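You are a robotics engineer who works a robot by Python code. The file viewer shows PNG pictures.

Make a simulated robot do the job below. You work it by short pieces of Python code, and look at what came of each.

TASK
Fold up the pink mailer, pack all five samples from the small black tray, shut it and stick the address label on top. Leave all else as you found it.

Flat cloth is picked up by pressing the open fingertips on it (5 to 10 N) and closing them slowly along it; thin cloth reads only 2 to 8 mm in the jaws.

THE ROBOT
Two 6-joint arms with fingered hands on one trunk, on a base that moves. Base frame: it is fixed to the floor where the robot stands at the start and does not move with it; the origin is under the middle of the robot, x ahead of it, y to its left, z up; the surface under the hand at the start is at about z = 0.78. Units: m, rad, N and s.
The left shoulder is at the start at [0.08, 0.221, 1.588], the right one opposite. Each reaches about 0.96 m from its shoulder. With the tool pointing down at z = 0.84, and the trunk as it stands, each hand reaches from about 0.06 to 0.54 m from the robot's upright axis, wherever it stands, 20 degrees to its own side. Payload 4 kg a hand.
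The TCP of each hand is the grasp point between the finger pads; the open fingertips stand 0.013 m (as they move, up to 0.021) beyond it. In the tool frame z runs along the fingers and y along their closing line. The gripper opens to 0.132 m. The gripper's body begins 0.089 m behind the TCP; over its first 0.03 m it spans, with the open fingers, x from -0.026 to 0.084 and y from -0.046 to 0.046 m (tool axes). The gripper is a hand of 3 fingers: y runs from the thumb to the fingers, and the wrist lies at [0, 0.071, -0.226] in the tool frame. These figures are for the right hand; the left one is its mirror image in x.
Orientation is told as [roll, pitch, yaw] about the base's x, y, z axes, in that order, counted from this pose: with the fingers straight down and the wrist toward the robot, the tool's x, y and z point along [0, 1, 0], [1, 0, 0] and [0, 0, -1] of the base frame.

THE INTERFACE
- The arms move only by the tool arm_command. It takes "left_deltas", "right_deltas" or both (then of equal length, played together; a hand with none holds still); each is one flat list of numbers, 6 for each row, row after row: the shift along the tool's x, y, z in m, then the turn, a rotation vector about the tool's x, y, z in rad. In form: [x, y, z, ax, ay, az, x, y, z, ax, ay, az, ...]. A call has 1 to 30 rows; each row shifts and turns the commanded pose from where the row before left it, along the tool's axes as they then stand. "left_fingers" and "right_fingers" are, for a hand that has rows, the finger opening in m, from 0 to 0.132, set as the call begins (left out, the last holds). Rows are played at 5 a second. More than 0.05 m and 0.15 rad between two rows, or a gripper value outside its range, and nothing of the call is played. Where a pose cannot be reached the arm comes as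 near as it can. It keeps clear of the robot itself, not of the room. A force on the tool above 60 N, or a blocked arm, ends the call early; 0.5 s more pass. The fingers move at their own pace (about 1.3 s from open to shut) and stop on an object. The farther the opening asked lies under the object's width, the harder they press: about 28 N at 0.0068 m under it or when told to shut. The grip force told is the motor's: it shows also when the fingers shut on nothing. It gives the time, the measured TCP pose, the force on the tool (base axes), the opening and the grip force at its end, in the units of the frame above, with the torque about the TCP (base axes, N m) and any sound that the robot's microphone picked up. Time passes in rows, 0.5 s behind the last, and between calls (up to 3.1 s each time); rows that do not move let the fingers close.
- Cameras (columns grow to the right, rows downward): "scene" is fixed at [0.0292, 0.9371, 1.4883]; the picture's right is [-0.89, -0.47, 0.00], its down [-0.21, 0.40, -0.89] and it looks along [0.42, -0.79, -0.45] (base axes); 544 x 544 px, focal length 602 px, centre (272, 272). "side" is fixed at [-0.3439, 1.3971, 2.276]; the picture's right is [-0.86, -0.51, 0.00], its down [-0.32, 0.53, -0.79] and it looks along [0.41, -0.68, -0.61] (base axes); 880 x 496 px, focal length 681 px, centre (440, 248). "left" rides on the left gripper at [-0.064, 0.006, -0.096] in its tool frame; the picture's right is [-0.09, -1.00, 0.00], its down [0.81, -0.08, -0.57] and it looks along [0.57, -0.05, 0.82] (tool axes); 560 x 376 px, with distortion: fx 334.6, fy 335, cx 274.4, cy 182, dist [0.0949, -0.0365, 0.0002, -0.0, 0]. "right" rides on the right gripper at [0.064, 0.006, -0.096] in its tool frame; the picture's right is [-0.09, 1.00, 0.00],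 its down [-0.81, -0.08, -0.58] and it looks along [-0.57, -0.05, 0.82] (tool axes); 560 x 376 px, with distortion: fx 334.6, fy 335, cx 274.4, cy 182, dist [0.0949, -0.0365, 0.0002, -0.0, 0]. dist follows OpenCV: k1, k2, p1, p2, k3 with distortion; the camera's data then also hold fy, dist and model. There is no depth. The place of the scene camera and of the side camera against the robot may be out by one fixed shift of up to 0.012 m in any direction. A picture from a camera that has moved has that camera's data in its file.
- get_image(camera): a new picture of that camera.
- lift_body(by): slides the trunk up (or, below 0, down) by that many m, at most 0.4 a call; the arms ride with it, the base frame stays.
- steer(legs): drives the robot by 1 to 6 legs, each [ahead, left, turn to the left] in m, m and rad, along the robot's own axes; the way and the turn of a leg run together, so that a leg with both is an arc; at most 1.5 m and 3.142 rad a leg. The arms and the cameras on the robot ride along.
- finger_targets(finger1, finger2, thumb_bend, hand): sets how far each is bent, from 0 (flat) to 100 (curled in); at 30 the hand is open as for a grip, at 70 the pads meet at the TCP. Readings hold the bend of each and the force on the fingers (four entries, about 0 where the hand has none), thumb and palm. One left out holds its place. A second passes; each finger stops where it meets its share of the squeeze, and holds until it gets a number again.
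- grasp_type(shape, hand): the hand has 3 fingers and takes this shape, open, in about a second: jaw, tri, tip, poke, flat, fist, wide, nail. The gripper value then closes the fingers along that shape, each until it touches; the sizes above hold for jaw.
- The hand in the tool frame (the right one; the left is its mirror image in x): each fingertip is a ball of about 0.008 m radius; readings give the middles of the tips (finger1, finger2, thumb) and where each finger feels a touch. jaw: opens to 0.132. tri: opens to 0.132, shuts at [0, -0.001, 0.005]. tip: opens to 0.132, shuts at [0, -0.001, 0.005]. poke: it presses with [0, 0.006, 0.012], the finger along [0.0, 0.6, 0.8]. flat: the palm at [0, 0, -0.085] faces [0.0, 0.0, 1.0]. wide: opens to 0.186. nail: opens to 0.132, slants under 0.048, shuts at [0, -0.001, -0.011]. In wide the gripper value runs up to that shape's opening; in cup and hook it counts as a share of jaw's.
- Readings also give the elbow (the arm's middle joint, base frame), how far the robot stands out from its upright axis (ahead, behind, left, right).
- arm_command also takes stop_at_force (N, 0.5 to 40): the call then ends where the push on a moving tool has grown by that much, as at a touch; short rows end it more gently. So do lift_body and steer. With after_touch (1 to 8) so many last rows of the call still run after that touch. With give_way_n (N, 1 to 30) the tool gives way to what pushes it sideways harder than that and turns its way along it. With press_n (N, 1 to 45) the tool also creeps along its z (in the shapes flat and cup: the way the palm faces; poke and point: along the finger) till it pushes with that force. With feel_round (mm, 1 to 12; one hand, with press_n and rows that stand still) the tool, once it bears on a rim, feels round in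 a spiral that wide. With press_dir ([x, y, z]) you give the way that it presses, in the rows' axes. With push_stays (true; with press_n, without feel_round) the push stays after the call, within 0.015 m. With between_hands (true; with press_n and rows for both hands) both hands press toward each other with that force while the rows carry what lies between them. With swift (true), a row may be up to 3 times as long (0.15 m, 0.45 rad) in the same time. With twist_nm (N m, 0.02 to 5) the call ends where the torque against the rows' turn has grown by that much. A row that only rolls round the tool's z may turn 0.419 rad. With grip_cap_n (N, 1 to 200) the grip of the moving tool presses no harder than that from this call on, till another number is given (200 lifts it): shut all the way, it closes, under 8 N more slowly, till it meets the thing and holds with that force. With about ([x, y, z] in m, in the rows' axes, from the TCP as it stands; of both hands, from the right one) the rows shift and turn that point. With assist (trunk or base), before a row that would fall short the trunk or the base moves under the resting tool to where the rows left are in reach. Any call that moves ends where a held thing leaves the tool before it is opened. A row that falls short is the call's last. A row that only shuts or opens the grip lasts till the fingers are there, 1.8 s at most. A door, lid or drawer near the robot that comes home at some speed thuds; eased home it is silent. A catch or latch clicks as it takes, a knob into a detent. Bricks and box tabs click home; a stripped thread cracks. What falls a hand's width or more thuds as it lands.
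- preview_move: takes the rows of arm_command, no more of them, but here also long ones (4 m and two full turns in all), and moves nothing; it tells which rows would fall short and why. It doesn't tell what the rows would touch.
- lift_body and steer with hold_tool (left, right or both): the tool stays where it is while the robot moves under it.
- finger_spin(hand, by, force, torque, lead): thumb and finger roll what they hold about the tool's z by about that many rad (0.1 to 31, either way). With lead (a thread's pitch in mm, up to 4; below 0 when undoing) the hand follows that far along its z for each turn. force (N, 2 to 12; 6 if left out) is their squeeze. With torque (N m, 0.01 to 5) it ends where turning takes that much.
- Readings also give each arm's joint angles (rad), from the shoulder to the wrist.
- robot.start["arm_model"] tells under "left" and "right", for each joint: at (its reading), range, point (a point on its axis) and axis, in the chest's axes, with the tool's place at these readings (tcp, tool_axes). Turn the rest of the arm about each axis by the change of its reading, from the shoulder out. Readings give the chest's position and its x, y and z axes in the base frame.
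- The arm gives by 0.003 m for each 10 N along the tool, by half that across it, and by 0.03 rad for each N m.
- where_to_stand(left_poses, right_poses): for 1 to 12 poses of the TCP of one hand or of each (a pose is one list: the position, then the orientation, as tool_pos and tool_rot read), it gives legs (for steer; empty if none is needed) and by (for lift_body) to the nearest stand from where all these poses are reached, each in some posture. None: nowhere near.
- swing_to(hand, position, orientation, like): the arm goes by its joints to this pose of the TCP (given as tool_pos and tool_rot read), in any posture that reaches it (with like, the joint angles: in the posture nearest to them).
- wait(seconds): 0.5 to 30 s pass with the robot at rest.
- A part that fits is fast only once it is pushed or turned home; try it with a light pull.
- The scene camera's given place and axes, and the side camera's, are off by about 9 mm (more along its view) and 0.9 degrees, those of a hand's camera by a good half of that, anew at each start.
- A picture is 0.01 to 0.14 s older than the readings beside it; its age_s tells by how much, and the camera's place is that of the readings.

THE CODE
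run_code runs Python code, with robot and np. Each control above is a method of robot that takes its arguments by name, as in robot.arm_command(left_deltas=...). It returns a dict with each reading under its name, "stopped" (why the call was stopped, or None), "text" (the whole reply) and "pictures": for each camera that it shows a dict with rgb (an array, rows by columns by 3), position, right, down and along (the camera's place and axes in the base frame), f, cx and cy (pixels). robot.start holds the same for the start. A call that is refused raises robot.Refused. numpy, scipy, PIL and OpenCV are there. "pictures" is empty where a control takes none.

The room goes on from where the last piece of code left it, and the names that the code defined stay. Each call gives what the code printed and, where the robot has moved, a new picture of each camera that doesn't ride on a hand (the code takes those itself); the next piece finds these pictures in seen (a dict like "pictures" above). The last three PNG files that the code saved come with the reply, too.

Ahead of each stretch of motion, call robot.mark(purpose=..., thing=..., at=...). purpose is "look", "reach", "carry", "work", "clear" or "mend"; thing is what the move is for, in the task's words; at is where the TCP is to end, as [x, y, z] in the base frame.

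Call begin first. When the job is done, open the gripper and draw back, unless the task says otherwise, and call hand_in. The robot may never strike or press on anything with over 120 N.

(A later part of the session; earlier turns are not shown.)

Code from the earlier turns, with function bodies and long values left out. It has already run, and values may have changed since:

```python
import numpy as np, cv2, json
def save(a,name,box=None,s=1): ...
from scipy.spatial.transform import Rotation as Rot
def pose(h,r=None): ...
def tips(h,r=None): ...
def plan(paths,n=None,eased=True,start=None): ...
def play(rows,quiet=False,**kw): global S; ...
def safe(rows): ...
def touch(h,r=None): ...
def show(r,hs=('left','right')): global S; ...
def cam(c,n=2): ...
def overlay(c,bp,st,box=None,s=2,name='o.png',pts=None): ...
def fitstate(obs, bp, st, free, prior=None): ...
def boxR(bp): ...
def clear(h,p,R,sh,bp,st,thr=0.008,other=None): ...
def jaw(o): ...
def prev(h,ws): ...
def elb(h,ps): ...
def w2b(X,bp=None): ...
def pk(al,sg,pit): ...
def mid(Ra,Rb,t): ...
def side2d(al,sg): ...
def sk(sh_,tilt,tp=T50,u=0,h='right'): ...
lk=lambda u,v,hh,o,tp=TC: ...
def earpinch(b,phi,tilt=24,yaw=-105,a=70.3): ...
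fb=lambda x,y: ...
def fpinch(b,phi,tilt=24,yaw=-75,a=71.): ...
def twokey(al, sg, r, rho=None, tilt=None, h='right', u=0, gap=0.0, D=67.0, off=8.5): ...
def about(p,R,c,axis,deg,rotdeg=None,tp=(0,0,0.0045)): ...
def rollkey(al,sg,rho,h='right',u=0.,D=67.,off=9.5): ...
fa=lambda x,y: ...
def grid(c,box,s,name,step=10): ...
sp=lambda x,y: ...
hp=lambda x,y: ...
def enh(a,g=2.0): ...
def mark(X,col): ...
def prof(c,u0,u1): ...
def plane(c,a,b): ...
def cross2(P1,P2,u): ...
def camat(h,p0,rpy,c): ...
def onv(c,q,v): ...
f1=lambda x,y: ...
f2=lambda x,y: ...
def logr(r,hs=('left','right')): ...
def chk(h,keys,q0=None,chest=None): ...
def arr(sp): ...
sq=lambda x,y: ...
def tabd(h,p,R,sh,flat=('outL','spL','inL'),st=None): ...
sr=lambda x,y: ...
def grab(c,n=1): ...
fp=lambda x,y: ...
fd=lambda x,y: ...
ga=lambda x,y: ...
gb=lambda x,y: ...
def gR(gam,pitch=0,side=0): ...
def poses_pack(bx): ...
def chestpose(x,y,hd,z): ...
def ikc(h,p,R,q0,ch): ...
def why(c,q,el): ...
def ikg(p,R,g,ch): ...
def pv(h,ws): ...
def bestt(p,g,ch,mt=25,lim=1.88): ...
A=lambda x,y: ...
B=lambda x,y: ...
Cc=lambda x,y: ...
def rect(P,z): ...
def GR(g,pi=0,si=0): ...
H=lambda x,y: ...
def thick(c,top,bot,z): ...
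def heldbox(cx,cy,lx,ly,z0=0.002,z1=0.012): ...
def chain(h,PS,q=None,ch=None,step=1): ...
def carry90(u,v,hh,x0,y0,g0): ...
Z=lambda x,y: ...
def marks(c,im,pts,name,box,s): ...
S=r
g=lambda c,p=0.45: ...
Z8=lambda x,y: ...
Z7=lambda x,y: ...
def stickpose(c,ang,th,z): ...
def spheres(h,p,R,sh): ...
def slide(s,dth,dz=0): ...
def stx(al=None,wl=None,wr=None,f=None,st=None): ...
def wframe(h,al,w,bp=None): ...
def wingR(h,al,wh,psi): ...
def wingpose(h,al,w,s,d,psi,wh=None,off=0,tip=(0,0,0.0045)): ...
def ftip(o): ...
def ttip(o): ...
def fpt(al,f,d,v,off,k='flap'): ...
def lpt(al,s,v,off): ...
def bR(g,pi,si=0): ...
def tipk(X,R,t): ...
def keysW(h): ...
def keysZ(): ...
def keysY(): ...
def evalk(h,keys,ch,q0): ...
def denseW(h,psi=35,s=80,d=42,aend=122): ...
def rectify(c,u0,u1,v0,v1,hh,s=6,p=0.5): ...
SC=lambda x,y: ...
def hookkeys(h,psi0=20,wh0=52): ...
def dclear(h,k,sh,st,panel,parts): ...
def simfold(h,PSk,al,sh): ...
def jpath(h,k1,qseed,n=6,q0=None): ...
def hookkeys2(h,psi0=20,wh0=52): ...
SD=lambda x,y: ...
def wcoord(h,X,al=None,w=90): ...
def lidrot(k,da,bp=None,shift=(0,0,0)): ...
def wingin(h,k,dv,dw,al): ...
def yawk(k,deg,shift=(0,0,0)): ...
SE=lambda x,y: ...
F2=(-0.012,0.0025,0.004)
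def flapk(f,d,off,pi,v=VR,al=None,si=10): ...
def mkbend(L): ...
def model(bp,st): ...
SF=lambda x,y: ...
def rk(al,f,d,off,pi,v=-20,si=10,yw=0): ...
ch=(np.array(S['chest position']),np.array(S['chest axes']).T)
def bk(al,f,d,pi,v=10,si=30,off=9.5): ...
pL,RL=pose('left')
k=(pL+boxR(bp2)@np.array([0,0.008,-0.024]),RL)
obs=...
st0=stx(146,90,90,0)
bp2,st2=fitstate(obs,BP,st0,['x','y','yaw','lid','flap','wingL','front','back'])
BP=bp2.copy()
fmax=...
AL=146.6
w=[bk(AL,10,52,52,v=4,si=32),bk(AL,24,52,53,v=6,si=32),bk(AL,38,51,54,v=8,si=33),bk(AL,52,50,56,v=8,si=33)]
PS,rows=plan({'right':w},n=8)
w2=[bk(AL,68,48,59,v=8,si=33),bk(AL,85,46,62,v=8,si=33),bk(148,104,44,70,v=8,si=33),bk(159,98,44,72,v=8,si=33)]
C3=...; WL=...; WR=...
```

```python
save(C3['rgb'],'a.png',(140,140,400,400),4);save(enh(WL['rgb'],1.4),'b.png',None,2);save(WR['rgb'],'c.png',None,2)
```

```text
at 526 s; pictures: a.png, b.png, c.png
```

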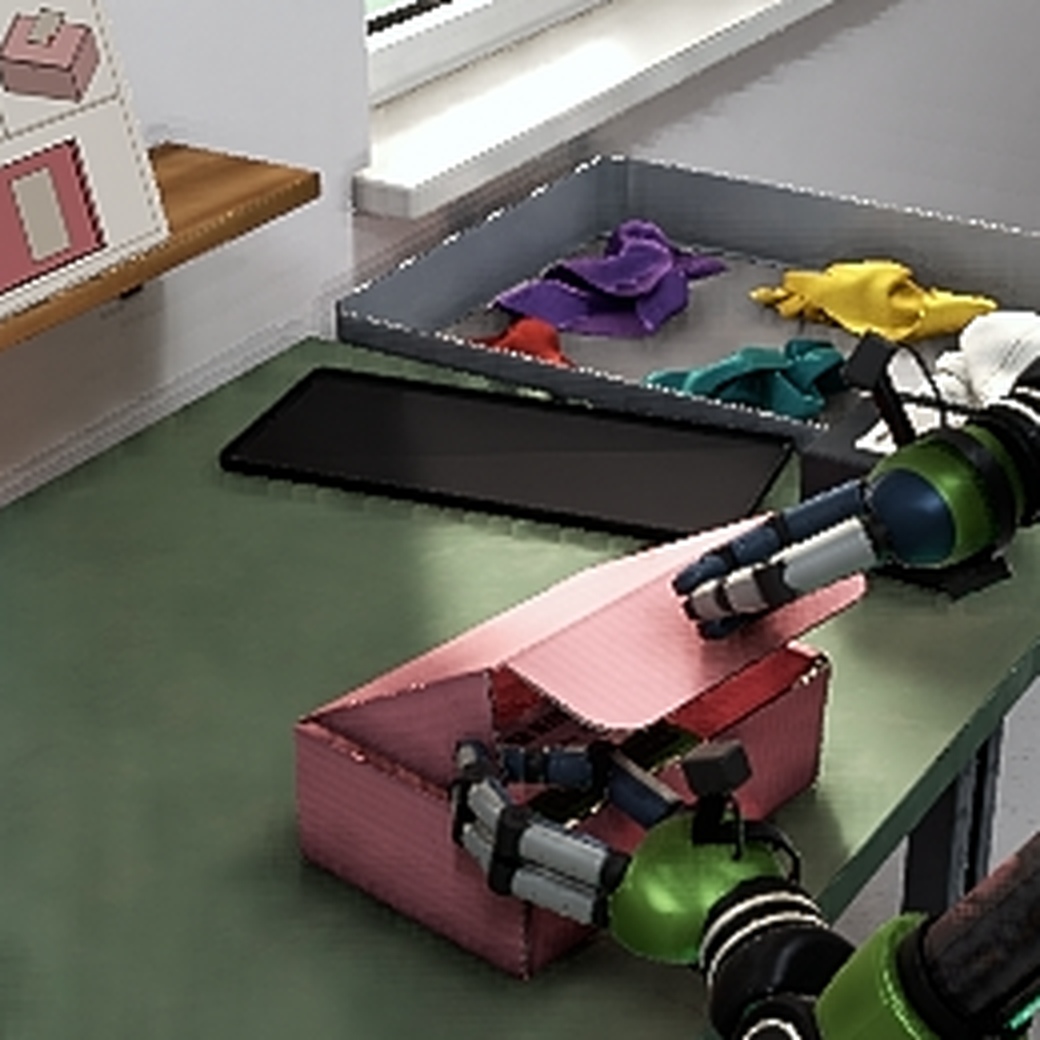

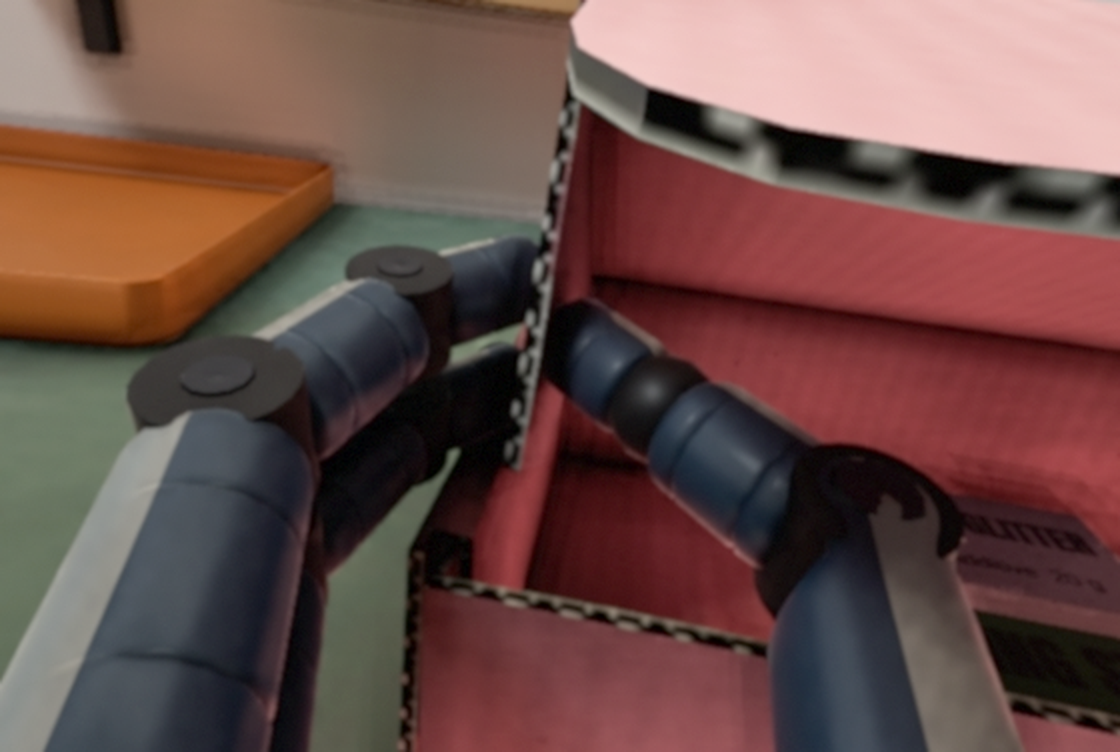

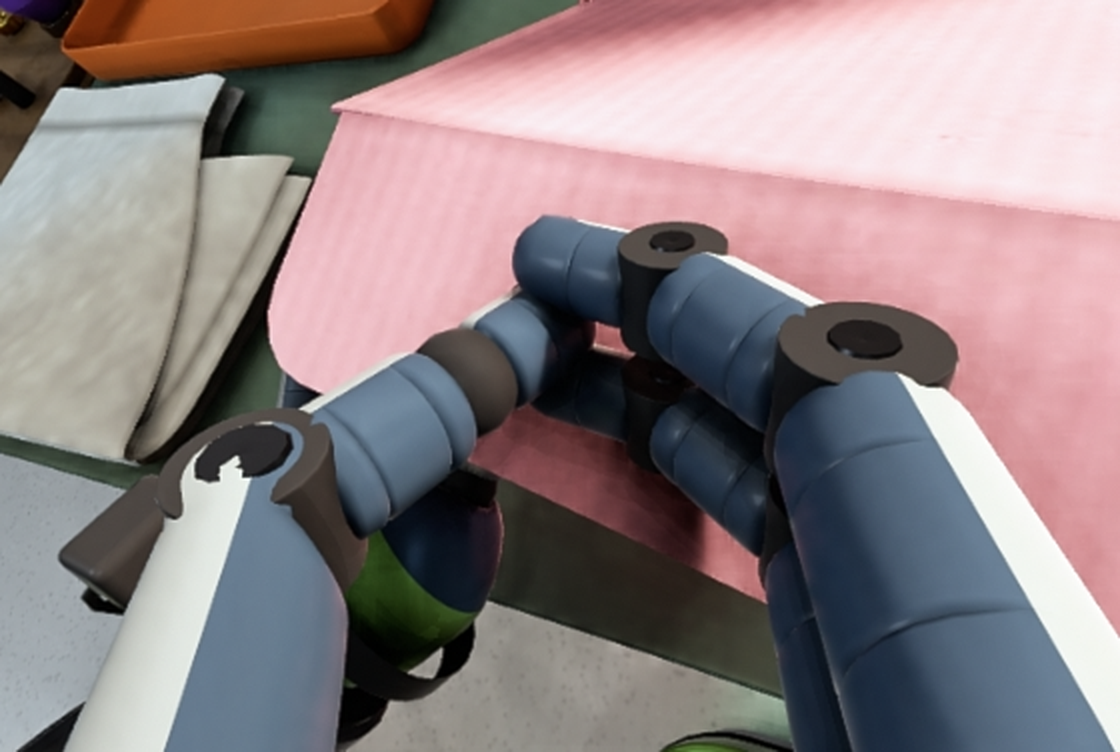

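```python
obs=[(C3,('outL',79.5,198),SF(299,728)),(C3,('outL',79.5,119),SF(302,855)),(C3,('outL',-79.5,119),SF(527,978)),(C3,('outR',-79.5,-198),SF(829,660)),(C3,('outR',-79.5,-119),SF(816,783)),
(C3,('flap',306.5,103),SF(503,663)),(C3,('flap',373,-97),SF(866,583)),(C3,('flap',379,85),SF(645,727)),
(WR,('lid',306.5,108,-1.5),H(331,107)),(WR,('flap',379,85,-1.5),H(284,374)),(WR,('flap',373,97,-1.5),H(268,335)),
(WL,('wingL',275,177.4),H(513,466)),(WL,('front',-155.7,116),H(425,582)),(WL,('back',156,108),H(590,277))]
st0=stx(148,90,90,42);st0['roll']=0.;st0['dz']=0.
bp2,st2=fitstate(obs,BP,st0,['x','y','yaw','lid','flap','wingL','front','back','roll','tip','dz'])
print(st2['lid']+st2['back'])
overlay(C3,bp2,st2,(140,140,400,400),4,'a.png');overlay(WR,bp2,st2,None,2,'b.png');overlay(WL,bp2,st2,None,2,'c.png')
print(clear('right',*pose('right'),jaw(0),bp2,st2));polys,pt=model(bp2,st2);print(np.round(polys['floor'],4))
def fcoord(X,bp,st):
    _,pt=model(bp,st);O=pt('flap',306.5,0);return np.round([(X-O)@(pt('flap',*a)-O)*1e6 for a in((307.5,0,0),(306.5,1,0),(306.5,0,-1))],1)
print([fcoord(t,bp2,st2) for t in tips('right')])
```

```text
bp [ 0.5147 -0.017 ] -15.58 {'back': np.float64(89.6), 'lid': np.float64(55.9), 'wingL': np.float64(91.0), 'ebL': 90, 'flap': np.float64(43.7), 'ebR': 90.0, 'front': np.float64(88.7), 'efL': 90, 'efR': 90.0, 'outR': 90, 'spR': 90, 'inR': 90, 'tip': np.float64(-1.7), 'outL': 90, 'spL': 90, 'inL': 90, 'wingR': 90, 'roll': np.float64(-1.1), 'dz': np.float64(-1.2)} res [-0.5, -0.9, 0.3, -1.3, -1.0, 1.9, 0.3, -0.1, 1.1, -0.4, -1.6, -0.4, -0.1, -2.1, -1.8, -0.3, 2.0, -1.9, 0.4, 0.6, -1.1, 2.9, 0.0, -0.2, -0.4, -0.2, -0.8, 0.4]
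145.49832810786233
[('f2', 'flap', -5.3), ('f2tip', 'flap', -5.6), ('thtip', 'flap', 4.8)]
[[ 0.6208  0.077   0.7798]
 [ 0.5568 -0.1522  0.7845]
 [ 0.4085 -0.1109  0.7798]
 [ 0.4725  0.1183  0.7751]]
[array([30.6,  4.3, 19.8]), array([50.1,  2.1,  5.4]), array([41.1,  4.9, 14.2])]
at 526 s; pictures: a.png, b.png, c.png
```

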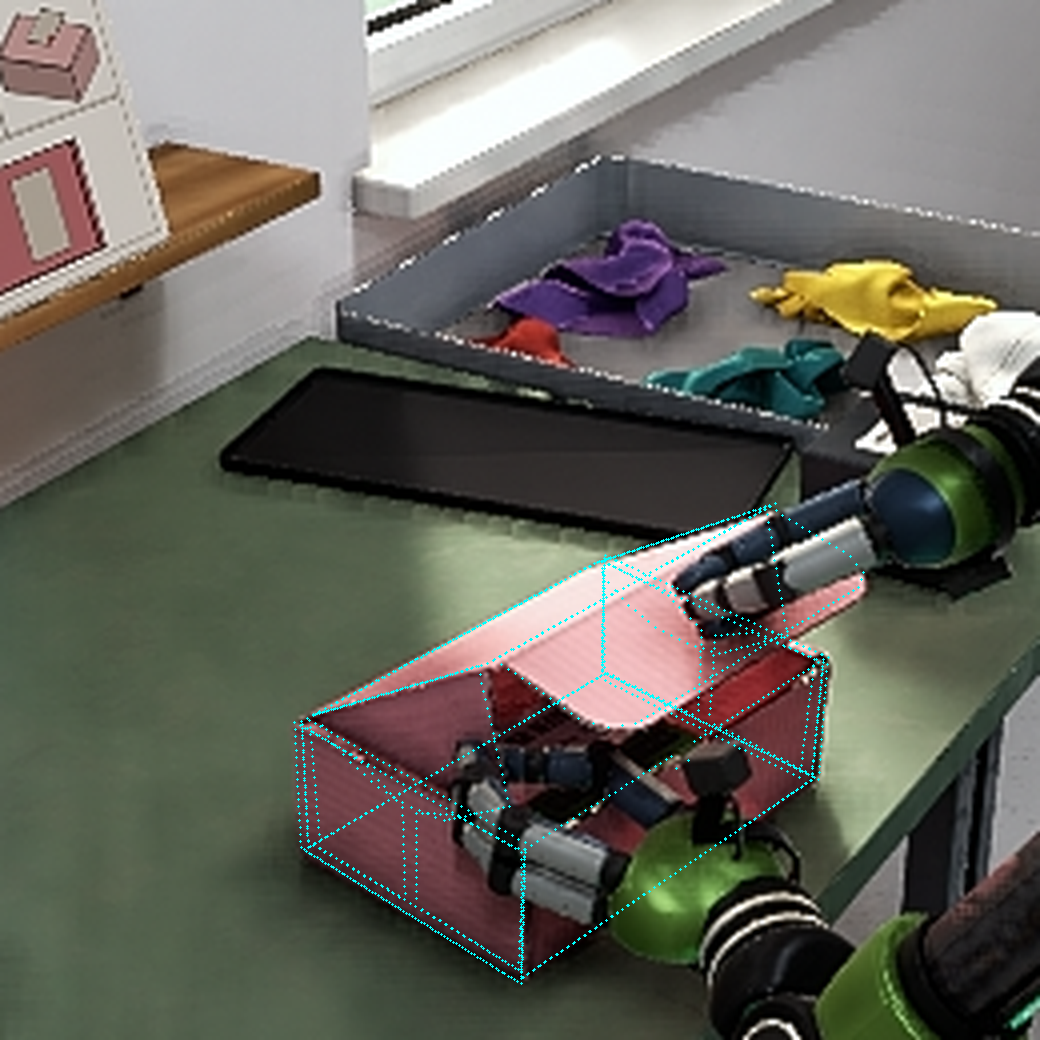

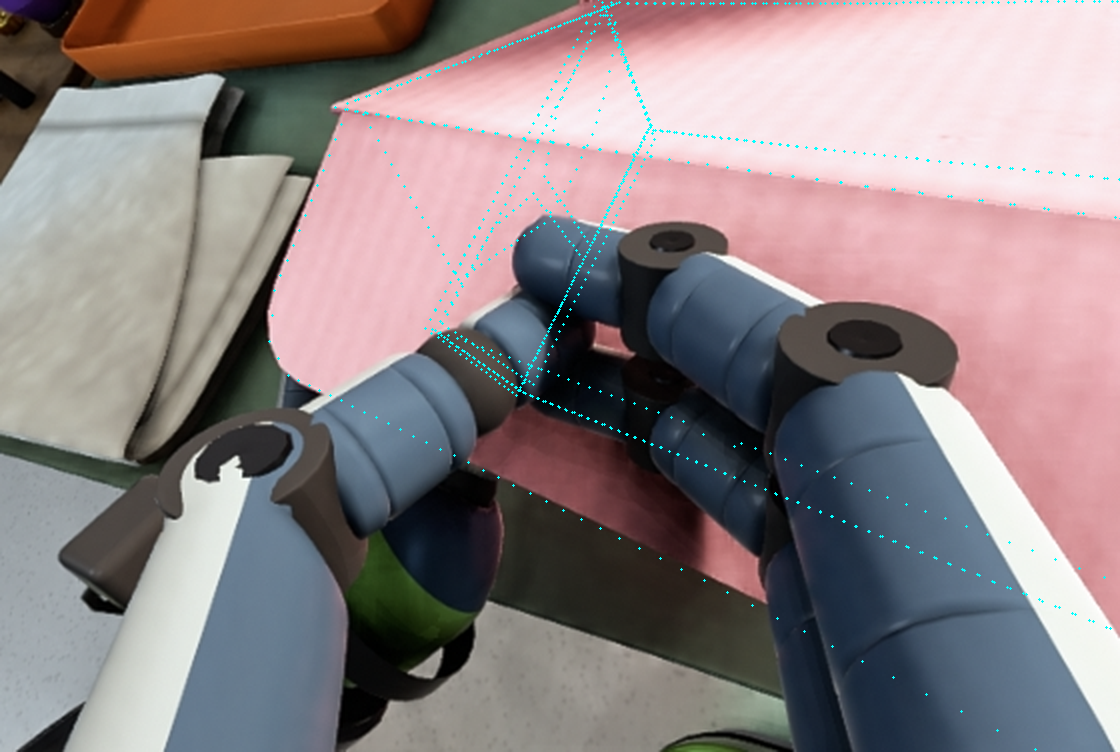

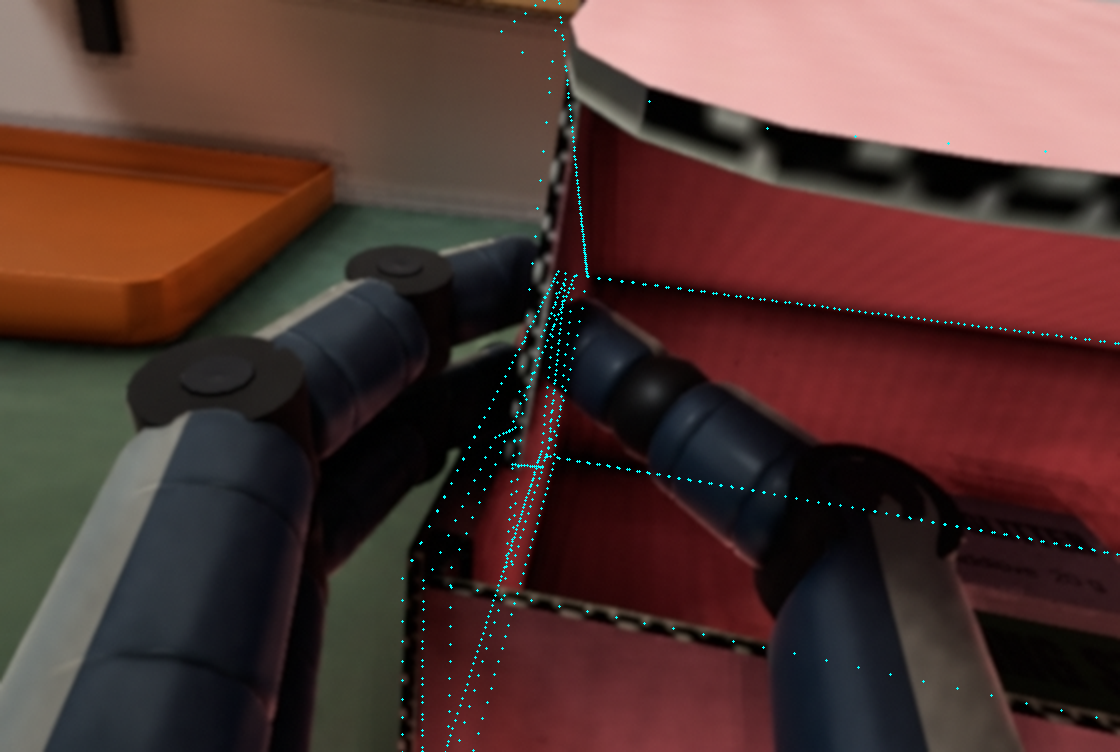

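```python
BP=bp2.copy();ST=dict(st2);AL=st2['lid']+st2['back']
pR,RR=pose('right');print(np.round(bk(AL,43.7,50.1,56,v=2,si=36,off=5.4)[0]-pR,4),np.round(np.degrees(Rot.from_matrix(RR.T@bk(AL,43.7,50.1,56,v=2,si=36,off=5.4)[1]).as_rotvec()),1))
w=[bk(AL,56,48.5,57,v=1,si=36,off=6),bk(AL,70,47,59,v=0,si=36,off=6),bk(AL,84,45.5,61,v=0,si=36,off=6)]
PS,rows=plan({'right':w},n=6)
chain('right',PS)
if safe(rows):
    robot.mark(purpose='work',thing='tuck flap of the pink mailer',at=[float(x) for x in w[-1][0]])
    r=play({'right':np.vstack([rows['right'],np.zeros((3,6))])},stop_at_force=14);show(r,('left',));print(r.get('right_mean force'),r.get('left_mean force'))
    C3=cam('scene',3);WR=cam('right',2);WL=cam('left',2)
    save(C3['rgb'],'a.png',(140,140,400,400),4);save(enh(WL['rgb'],1.4),'b.png',None,2);save(WR['rgb'],'c.png',None,2)
```

```text
[-0.0039  0.0003  0.0019] [0.4 1.  1.6]
  ik worst row 1 0 q4 1.73 q6 -0.38 q7 0.11 el -24 -312 | maxstep 0.13 | end 0 q4 1.59 q6 -0.46 q7 -0.24 el -15 -298
t 529.0 stopped None
right pos [0.4337, 0.009, 0.9235] rot [ 65.9  16.7 -73.5] F [-2.2, 1.1, 5.7] T [-0.11, 0.05, -0.04] open 0.0 grip 21.6
    ff [0.1, 4.2, 0.1, 0.0, 0.1, 0.0] bend [73.0, 74.0, 72.0] q [-0.754, -0.433, 0.0, 1.59, 2.286, -0.431, -0.307]
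    tips [[0.443, 0.0082, 0.9315], [0.4282, 0.012, 0.9127], [0.435, 0.0114, 0.9232]] touch [None, array([ 0.4292, -0.0117,  0.907 ]), None]
  > stops so far: 1, the hardest at 66 N
t 529.0 stopped None
left pos [0.4986, 0.101, 0.8791] rot [-100.3    0.7   84.6] F [0.4, -0.8, 0.5] T [0.01, -0.04, -0.02] open 0.0003 grip 21.8
    ff [9.5, 11.3, 0.0, 0.0, 20.1, 0.1] bend [71.0, 71.0, 72.0] q [0.061, -0.131, 0.0, 0.728, 2.255, -1.326, -1.222]
    tips [[0.5024, 0.1081, 0.8921], [0.5065, 0.1073, 0.8679], [0.5001, 0.0948, 0.8801]] touch [array([0.5002, 0.1027, 0.8903]), array([0.5049, 0.1025, 0.8686]), array([0.5027, 0.1   , 0.8793])]
  > stops so far: 1, the hardest at 66 N
[-1.78, 1.26, 4.05] [0.82, -1.29, 0.13]
at 529 s; pictures: scene, side, a.png, b.png, c.png
```

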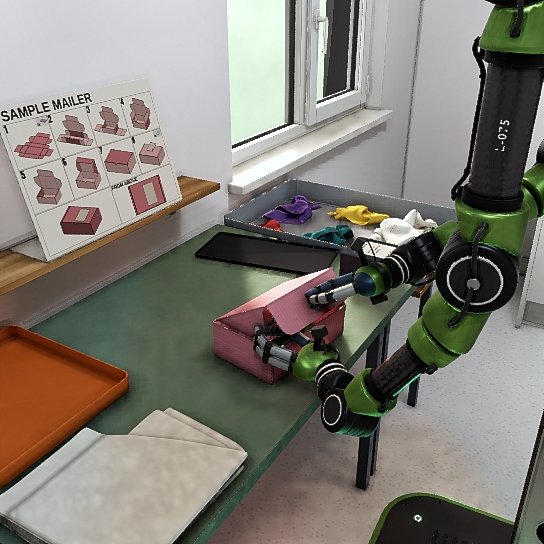

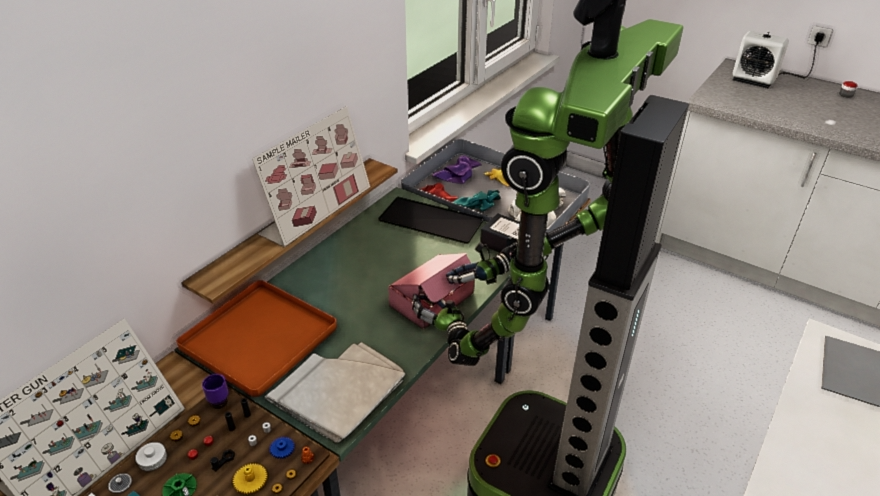

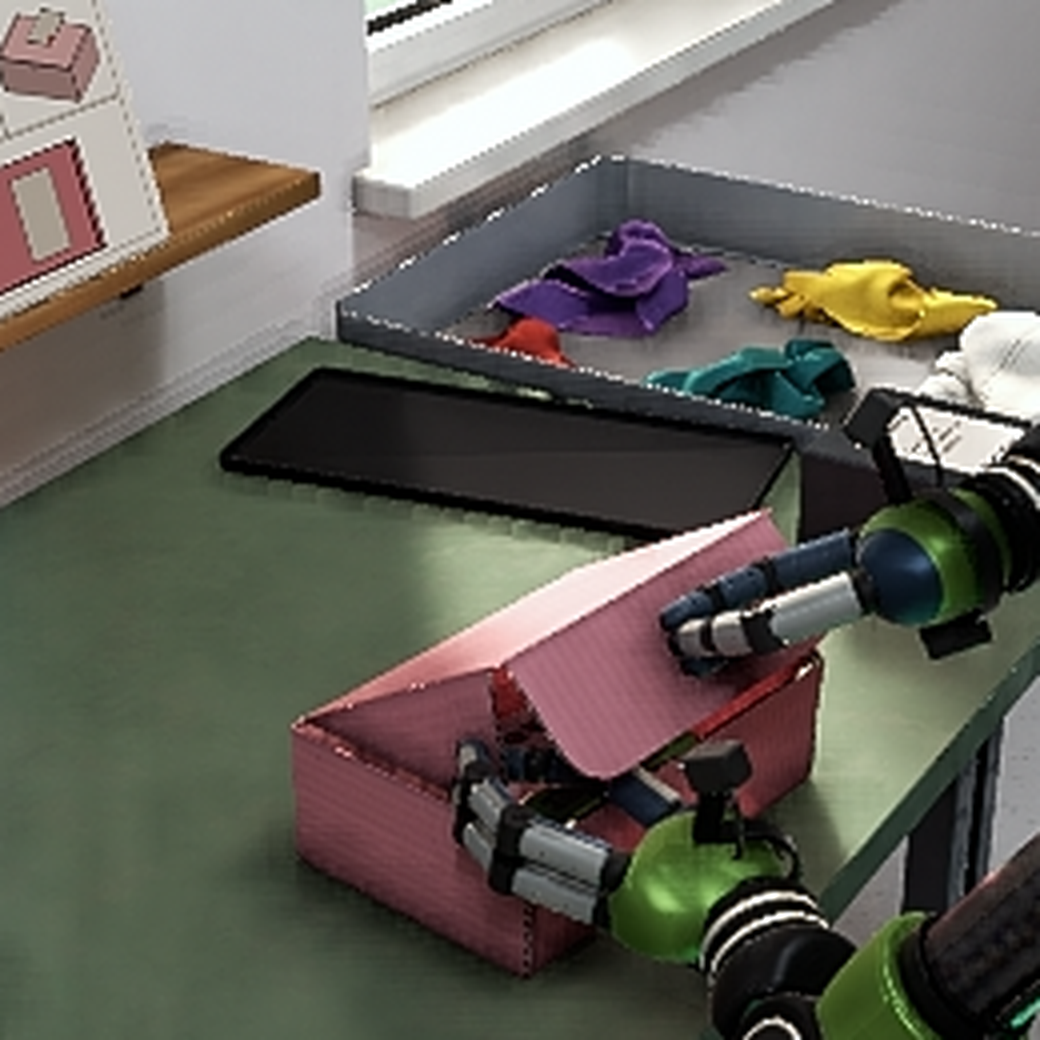

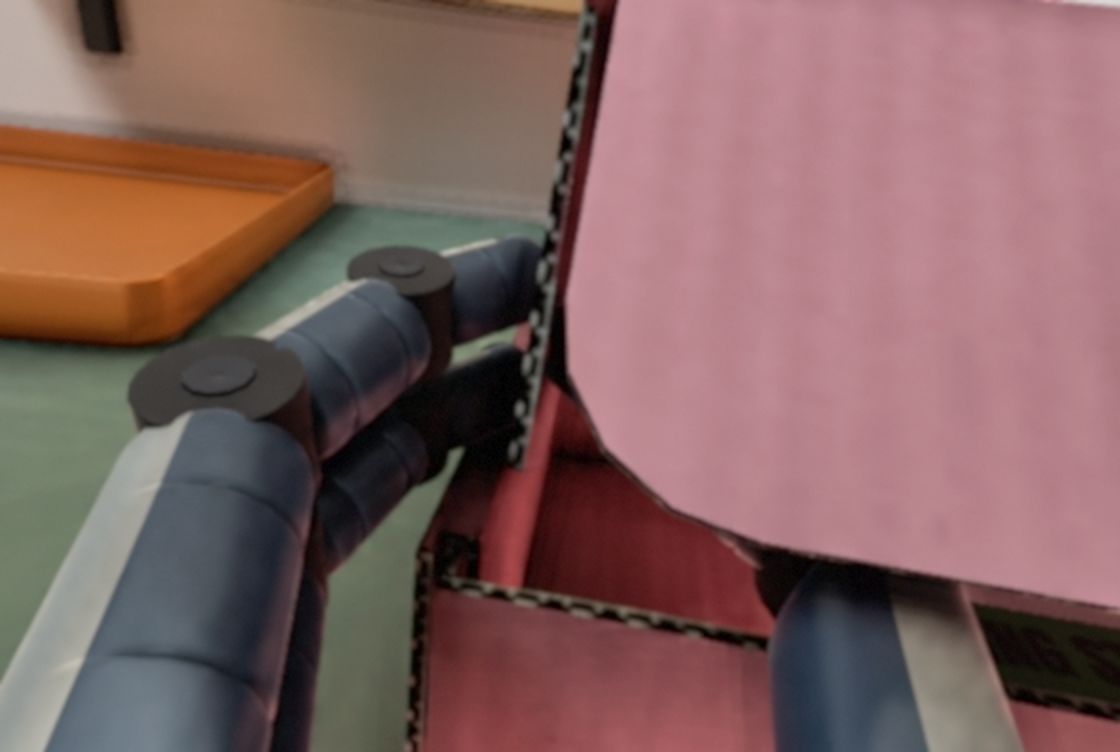

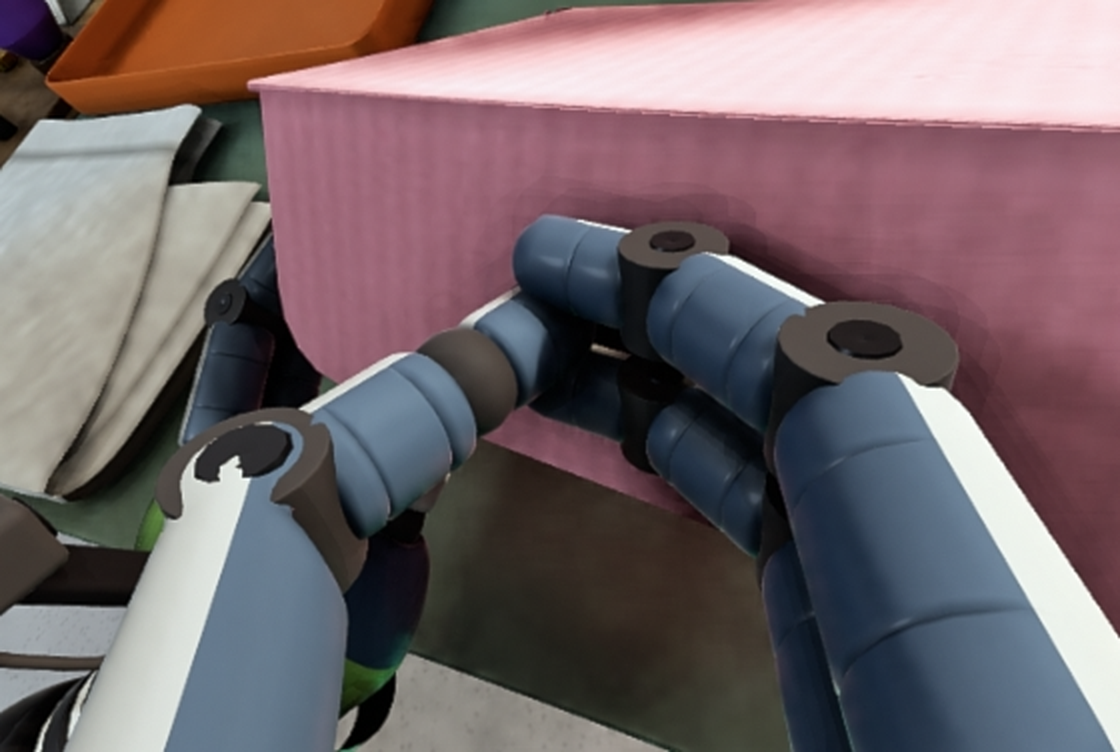

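```python
obs=[(C3,('outL',79.5,198),SF(293,731)),(C3,('outL',79.5,119),SF(298,857)),(C3,('outL',-79.5,119),SF(527,976)),(C3,('outR',-79.5,-198),SF(823,660)),(C3,('outR',-79.5,-119),SF(811,776)),
(C3,('flap',306.5,103),SF(503,664)),(C3,('lid',306.5,-108),SF(769,510)),(C3,('flap',379,85),SF(608,779)),
(WR,('lid',306.5,108,-1.5),H(249,82)),(WR,('flap',373,97,-1.5),H(297,346)),(WR,('flap',360,103,-1.5),H(282,303)),(WR,('lid',156,108,-1.5),H(572,9)),
(WL,('wingL',275,177.4),H(516,466)),(WL,('front',-155.7,116),H(433,582))]
st0=stx(146,90,90,72);st0['roll']=0.;st0['dz']=0.;st0['tip']=0.
bp2,st2=fitstate(obs,BP,st0,['x','y','yaw','lid','flap','wingL','front','back'])
print(st2['lid']+st2['back'])
overlay(C3,bp2,st2,(140,140,400,400),4,'a.png');overlay(WR,bp2,st2,None,2,'b.png');overlay(WL,bp2,st2,None,2,'c.png')
print(clear('right',*pose('right'),jaw(0),bp2,st2));print(clear('left',*pose('left'),jaw(0),bp2,st2))
print([fcoord(t,bp2,st2) for t in tips('right')],fcoord(touch('right')[1],bp2,st2))
```

```text
bp [ 0.5164 -0.0142] -12.62 {'back': np.float64(89.5), 'lid': np.float64(57.8), 'wingL': np.float64(90.4), 'ebL': 90, 'flap': np.float64(76.4), 'ebR': 90.0, 'front': np.float64(86.5), 'efL': 90, 'efR': 90.0, 'outR': 90, 'spR': 90, 'inR': 90, 'tip': 0.0, 'outL': 90, 'spL': 90, 'inL': 90, 'wingR': 90, 'roll': 0.0, 'dz': 0.0} res [-0.1, -0.6, 0.4, 0.2, 1.4, 0.8, -1.1, -2.6, 0.0, -0.5, 0.2, -1.2, -0.7, -1.4, 1.6, -1.4, 1.3, -2.0, 1.1, 2.3, -0.3, -1.4, 1.5, 2.6, -0.2, 1.5, -1.7, -0.7]
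147.31923889075549
[('f2', 'flap', -2.6), ('thtip', 'flap', 2.5), ('f1', 'flap', 4.5), ('f2tip', 'flap', -3.7), ('f1tip', 'flap', 3.4)]
[('wrist', 'table', 2.7), ('th', 'front', 0.1), ('f2', 'front', 6.5), ('th', 'wingL', -2.2), ('f2', 'wingL', 3.5), ('thtip', 'wingL', -6.2), ('f1', 'wingL', 3.2), ('f2tip', 'wingL', -5.2), ('f1tip', 'wingL', -5.5), ('f2tip', 'efL', 2.0), ('f2', 'efL', -0.4), ('f2tip', 'outL', 1.8), ('f2', 'outL', -3.8), ('f2tip', 'spL', -1.1), ('f2', 'spL', -3.8), ('f2tip', 'inL', -1.1), ('f2', 'inL', 0.4)]
[array([26.6,  5.8, 11.9]), array([50.6,  6.2,  8.9]), array([38.5,  7.2, 11.8])] [ 50.1 -16.7   0.6]
at 529 s; pictures: a.png, b.png, c.png
```

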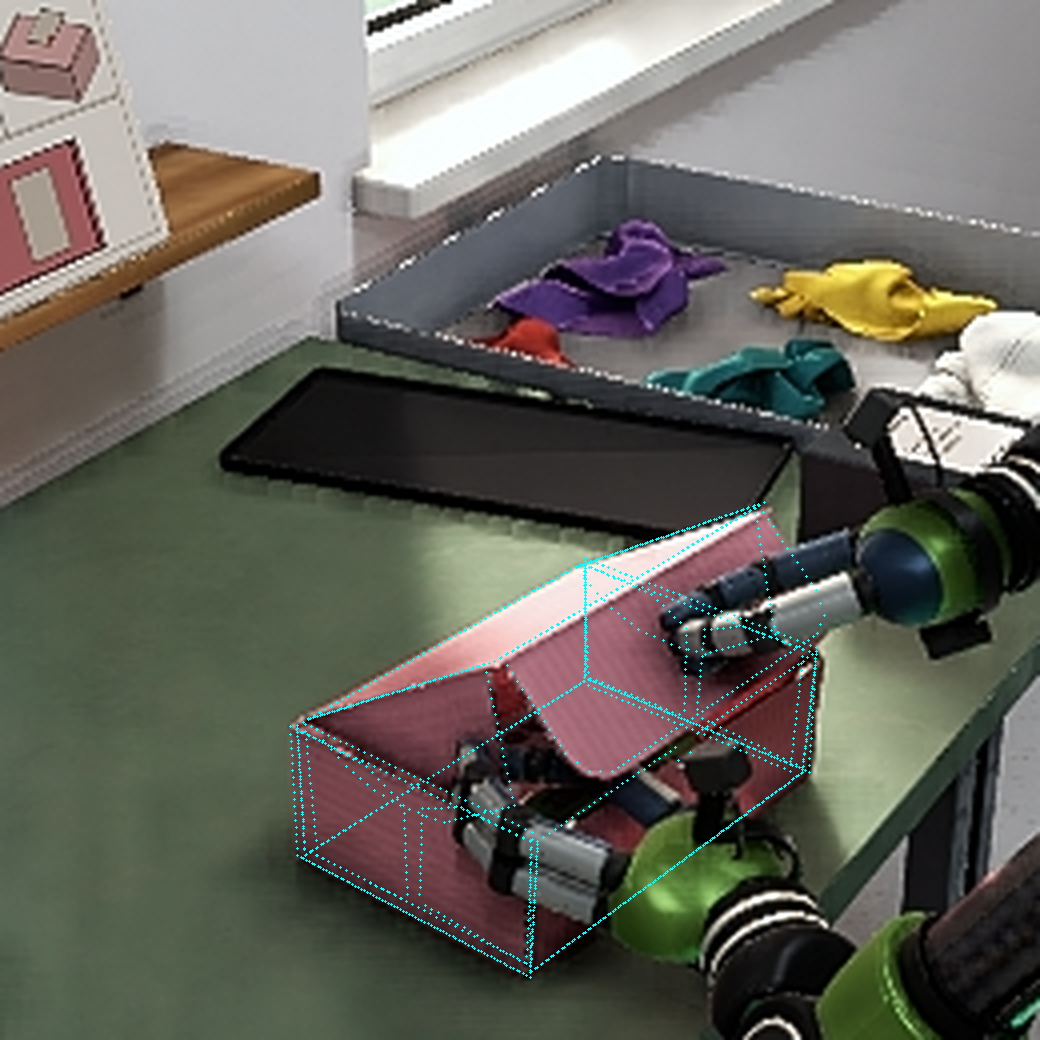

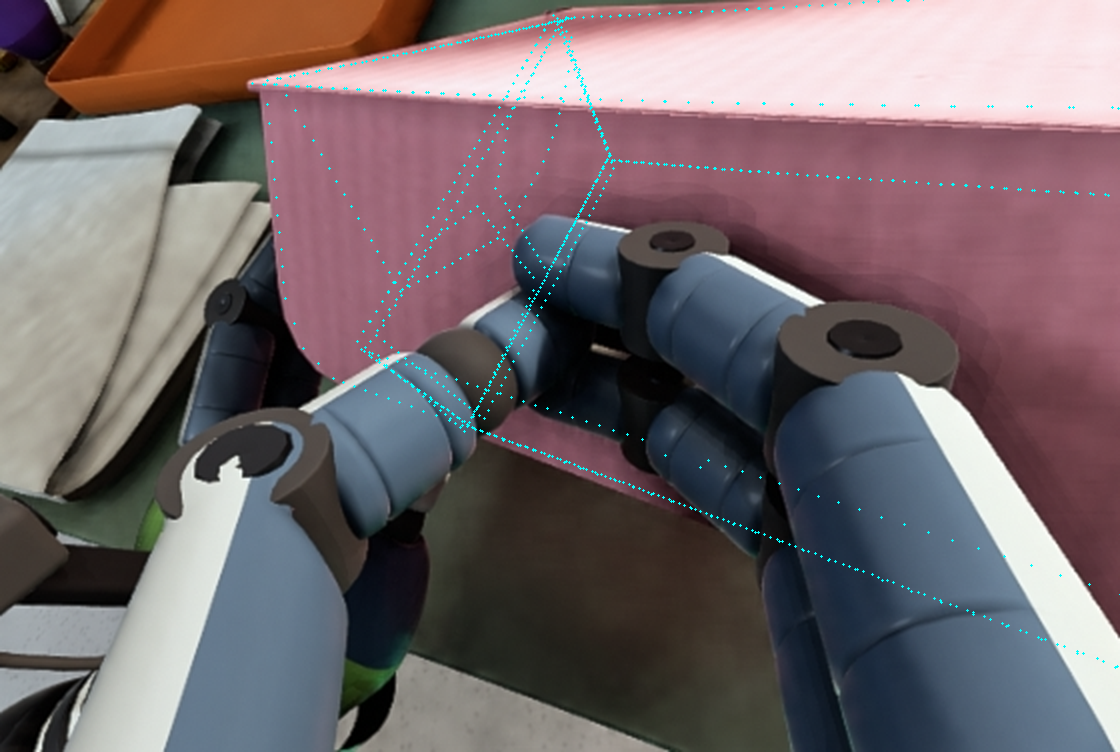

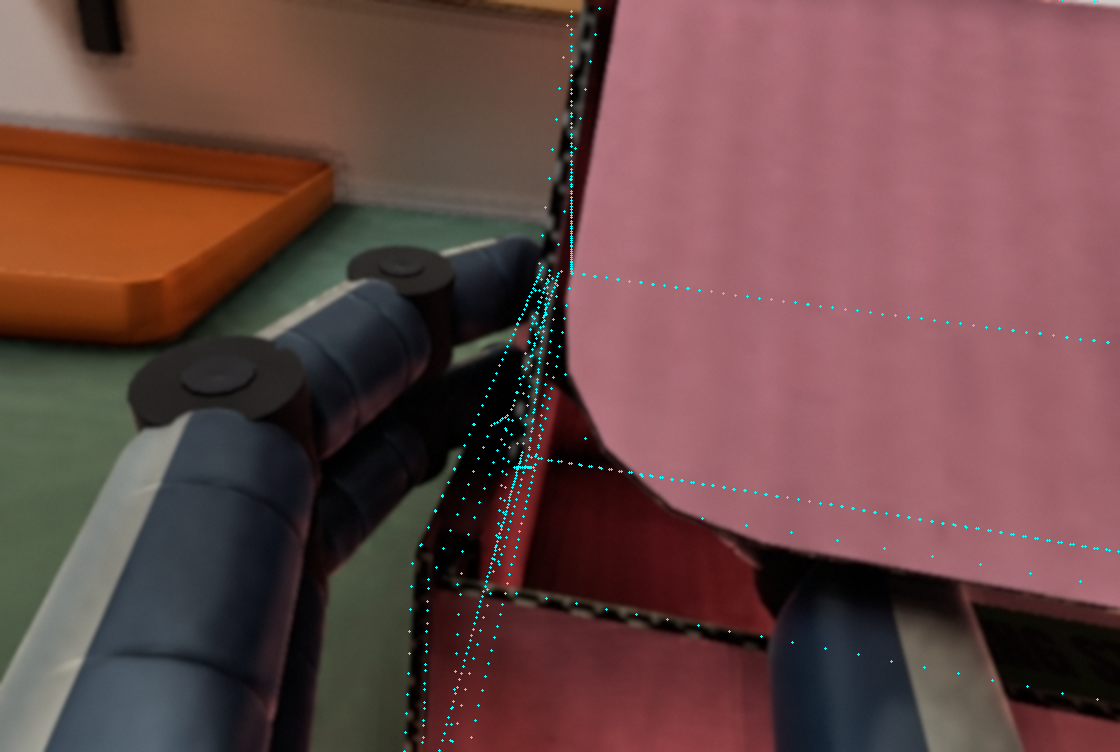

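```python
BP=bp2.copy();ST=dict(st2);AL=st2['lid']+st2['back']
def about_crease(k,ang,rot=0,al=None):
    O=fpt(AL if al is None else al,0,0,0,0);ax=-boxR(BP)[:,1];t=k[0]+k[1]@np.array(F2)
    t2=O+Rot.from_rotvec(ax*np.radians(ang)).apply(t-O);R2=Rot.from_rotvec(ax*np.radians(rot)).as_matrix()@k[1];return tipk(t2,R2,F2)
k0=pose('right');k1=about_crease(k0,12,4);k2=about_crease(k0,-14,2)
print(np.round(k1[0]-k0[0],4),np.round(k2[0]-k0[0],4))
PS1,rows1=plan({'right':[k1]},n=3);PS2,rows2=plan({'right':[about_crease(k0,0,3),k2]},n=4,start={'right':k1})
chain('right',{'right':PS1['right']+PS2['right']})
robot.mark(purpose='work',thing='tuck flap of the pink mailer',at=[float(x) for x in k1[0]])
r=play(rows1,stop_at_force=6);C1=cam('scene',2);W1=cam('left',1)
PS2,rows2=plan({'right':[about_crease(k0,0,3),k2]},n=4)
r=play({'right':np.vstack([rows2['right'],np.zeros((3,6))])});show(r,('left',));print(r.get('right_mean force'),r.get('left_mean force'))
C3=cam('scene',3);WR=cam('right',2);WL=cam('left',2)
overlay(C1,BP,stx(AL,f=86),(180,220,380,400),5,'a.png');overlay(C3,BP,stx(AL,f=62),(180,220,380,400),5,'b.png');overlay(WR,BP,stx(AL,f=62),None,2,'c.png')
```

```text
[ 0.0061 -0.0014 -0.0072] [-0.0065  0.0015  0.0102]
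  ik worst row 2 0 q4 1.54 q6 -0.48 q7 -0.40 el -10 -295 | maxstep 0.06 | end 0 q4 1.61 q6 -0.41 q7 -0.38 el -15 -308
t 530.2 stopped None
right pos [0.4399, 0.0063, 0.9174] rot [ 69.6  14.4 -72.5] F [-3.7, -0.1, 3.2] T [-0.09, 0.04, -0.05] open 0.0 grip 21.9
    ff [0.0, 2.8, 0.1, 0.1, 0.0, 0.1] bend [73.0, 74.0, 72.0] q [-0.744, -0.408, 0.0, 1.52, 2.375, -0.476, -0.475]
    tips [[0.4486, 0.0056, 0.926], [0.4352, 0.009, 0.9062], [0.4412, 0.0087, 0.9171]] touch [None, array([ 0.4386, -0.013 ,  0.9005]), None]
  > stops so far: 1, the hardest at 66 N
t 531.7 stopped None
right pos [0.4278, 0.0117, 0.9314] rot [ 67.9  15.8 -72.8] F [-0.8, 0.4, 1.4] T [0.01, 0.02, -0.02] open 0.0 grip 22.0
    ff [0.1, 0.4, 0.0, 0.0, 0.0, 0.0] bend [73.0, 74.0, 72.0] q [-0.798, -0.447, 0.0, 1.607, 2.388, -0.405, -0.428]
    tips [[0.4368, 0.0109, 0.9397], [0.4245, 0.0142, 0.92], [0.4291, 0.0141, 0.9311]] touch [None, array([ 0.4233, -0.0076,  0.9125]), None]
  > stops so far: 1, the hardest at 66 N
t 531.7 stopped None
left pos [0.5004, 0.0998, 0.881] rot [-100.2    0.6   84.6] F [1.2, 0.1, -0.5] T [0.04, -0.02, 0.0] open 0.0002 grip 22.2
    ff [9.1, 10.9, 0.1, 0.0, 19.5, 0.0] bend [71.0, 71.0, 72.0] q [0.061, -0.133, 0.0, 0.735, 2.253, -1.323, -1.216]
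    tips [[0.5029, 0.1064, 0.8937], [0.5071, 0.1056, 0.8702], [0.5026, 0.0912, 0.8817]] touch [array([0.5022, 0.1004, 0.8933]), array([0.5069, 0.0994, 0.8695]), array([0.5047, 0.0972, 0.8816])]
  > stops so far: 1, the hardest at 66 N
[-1.31, 0.19, 1.15] [0.95, 0.54, -0.19]
at 532 s; pictures: scene, side, a.png, b.png, c.png
```

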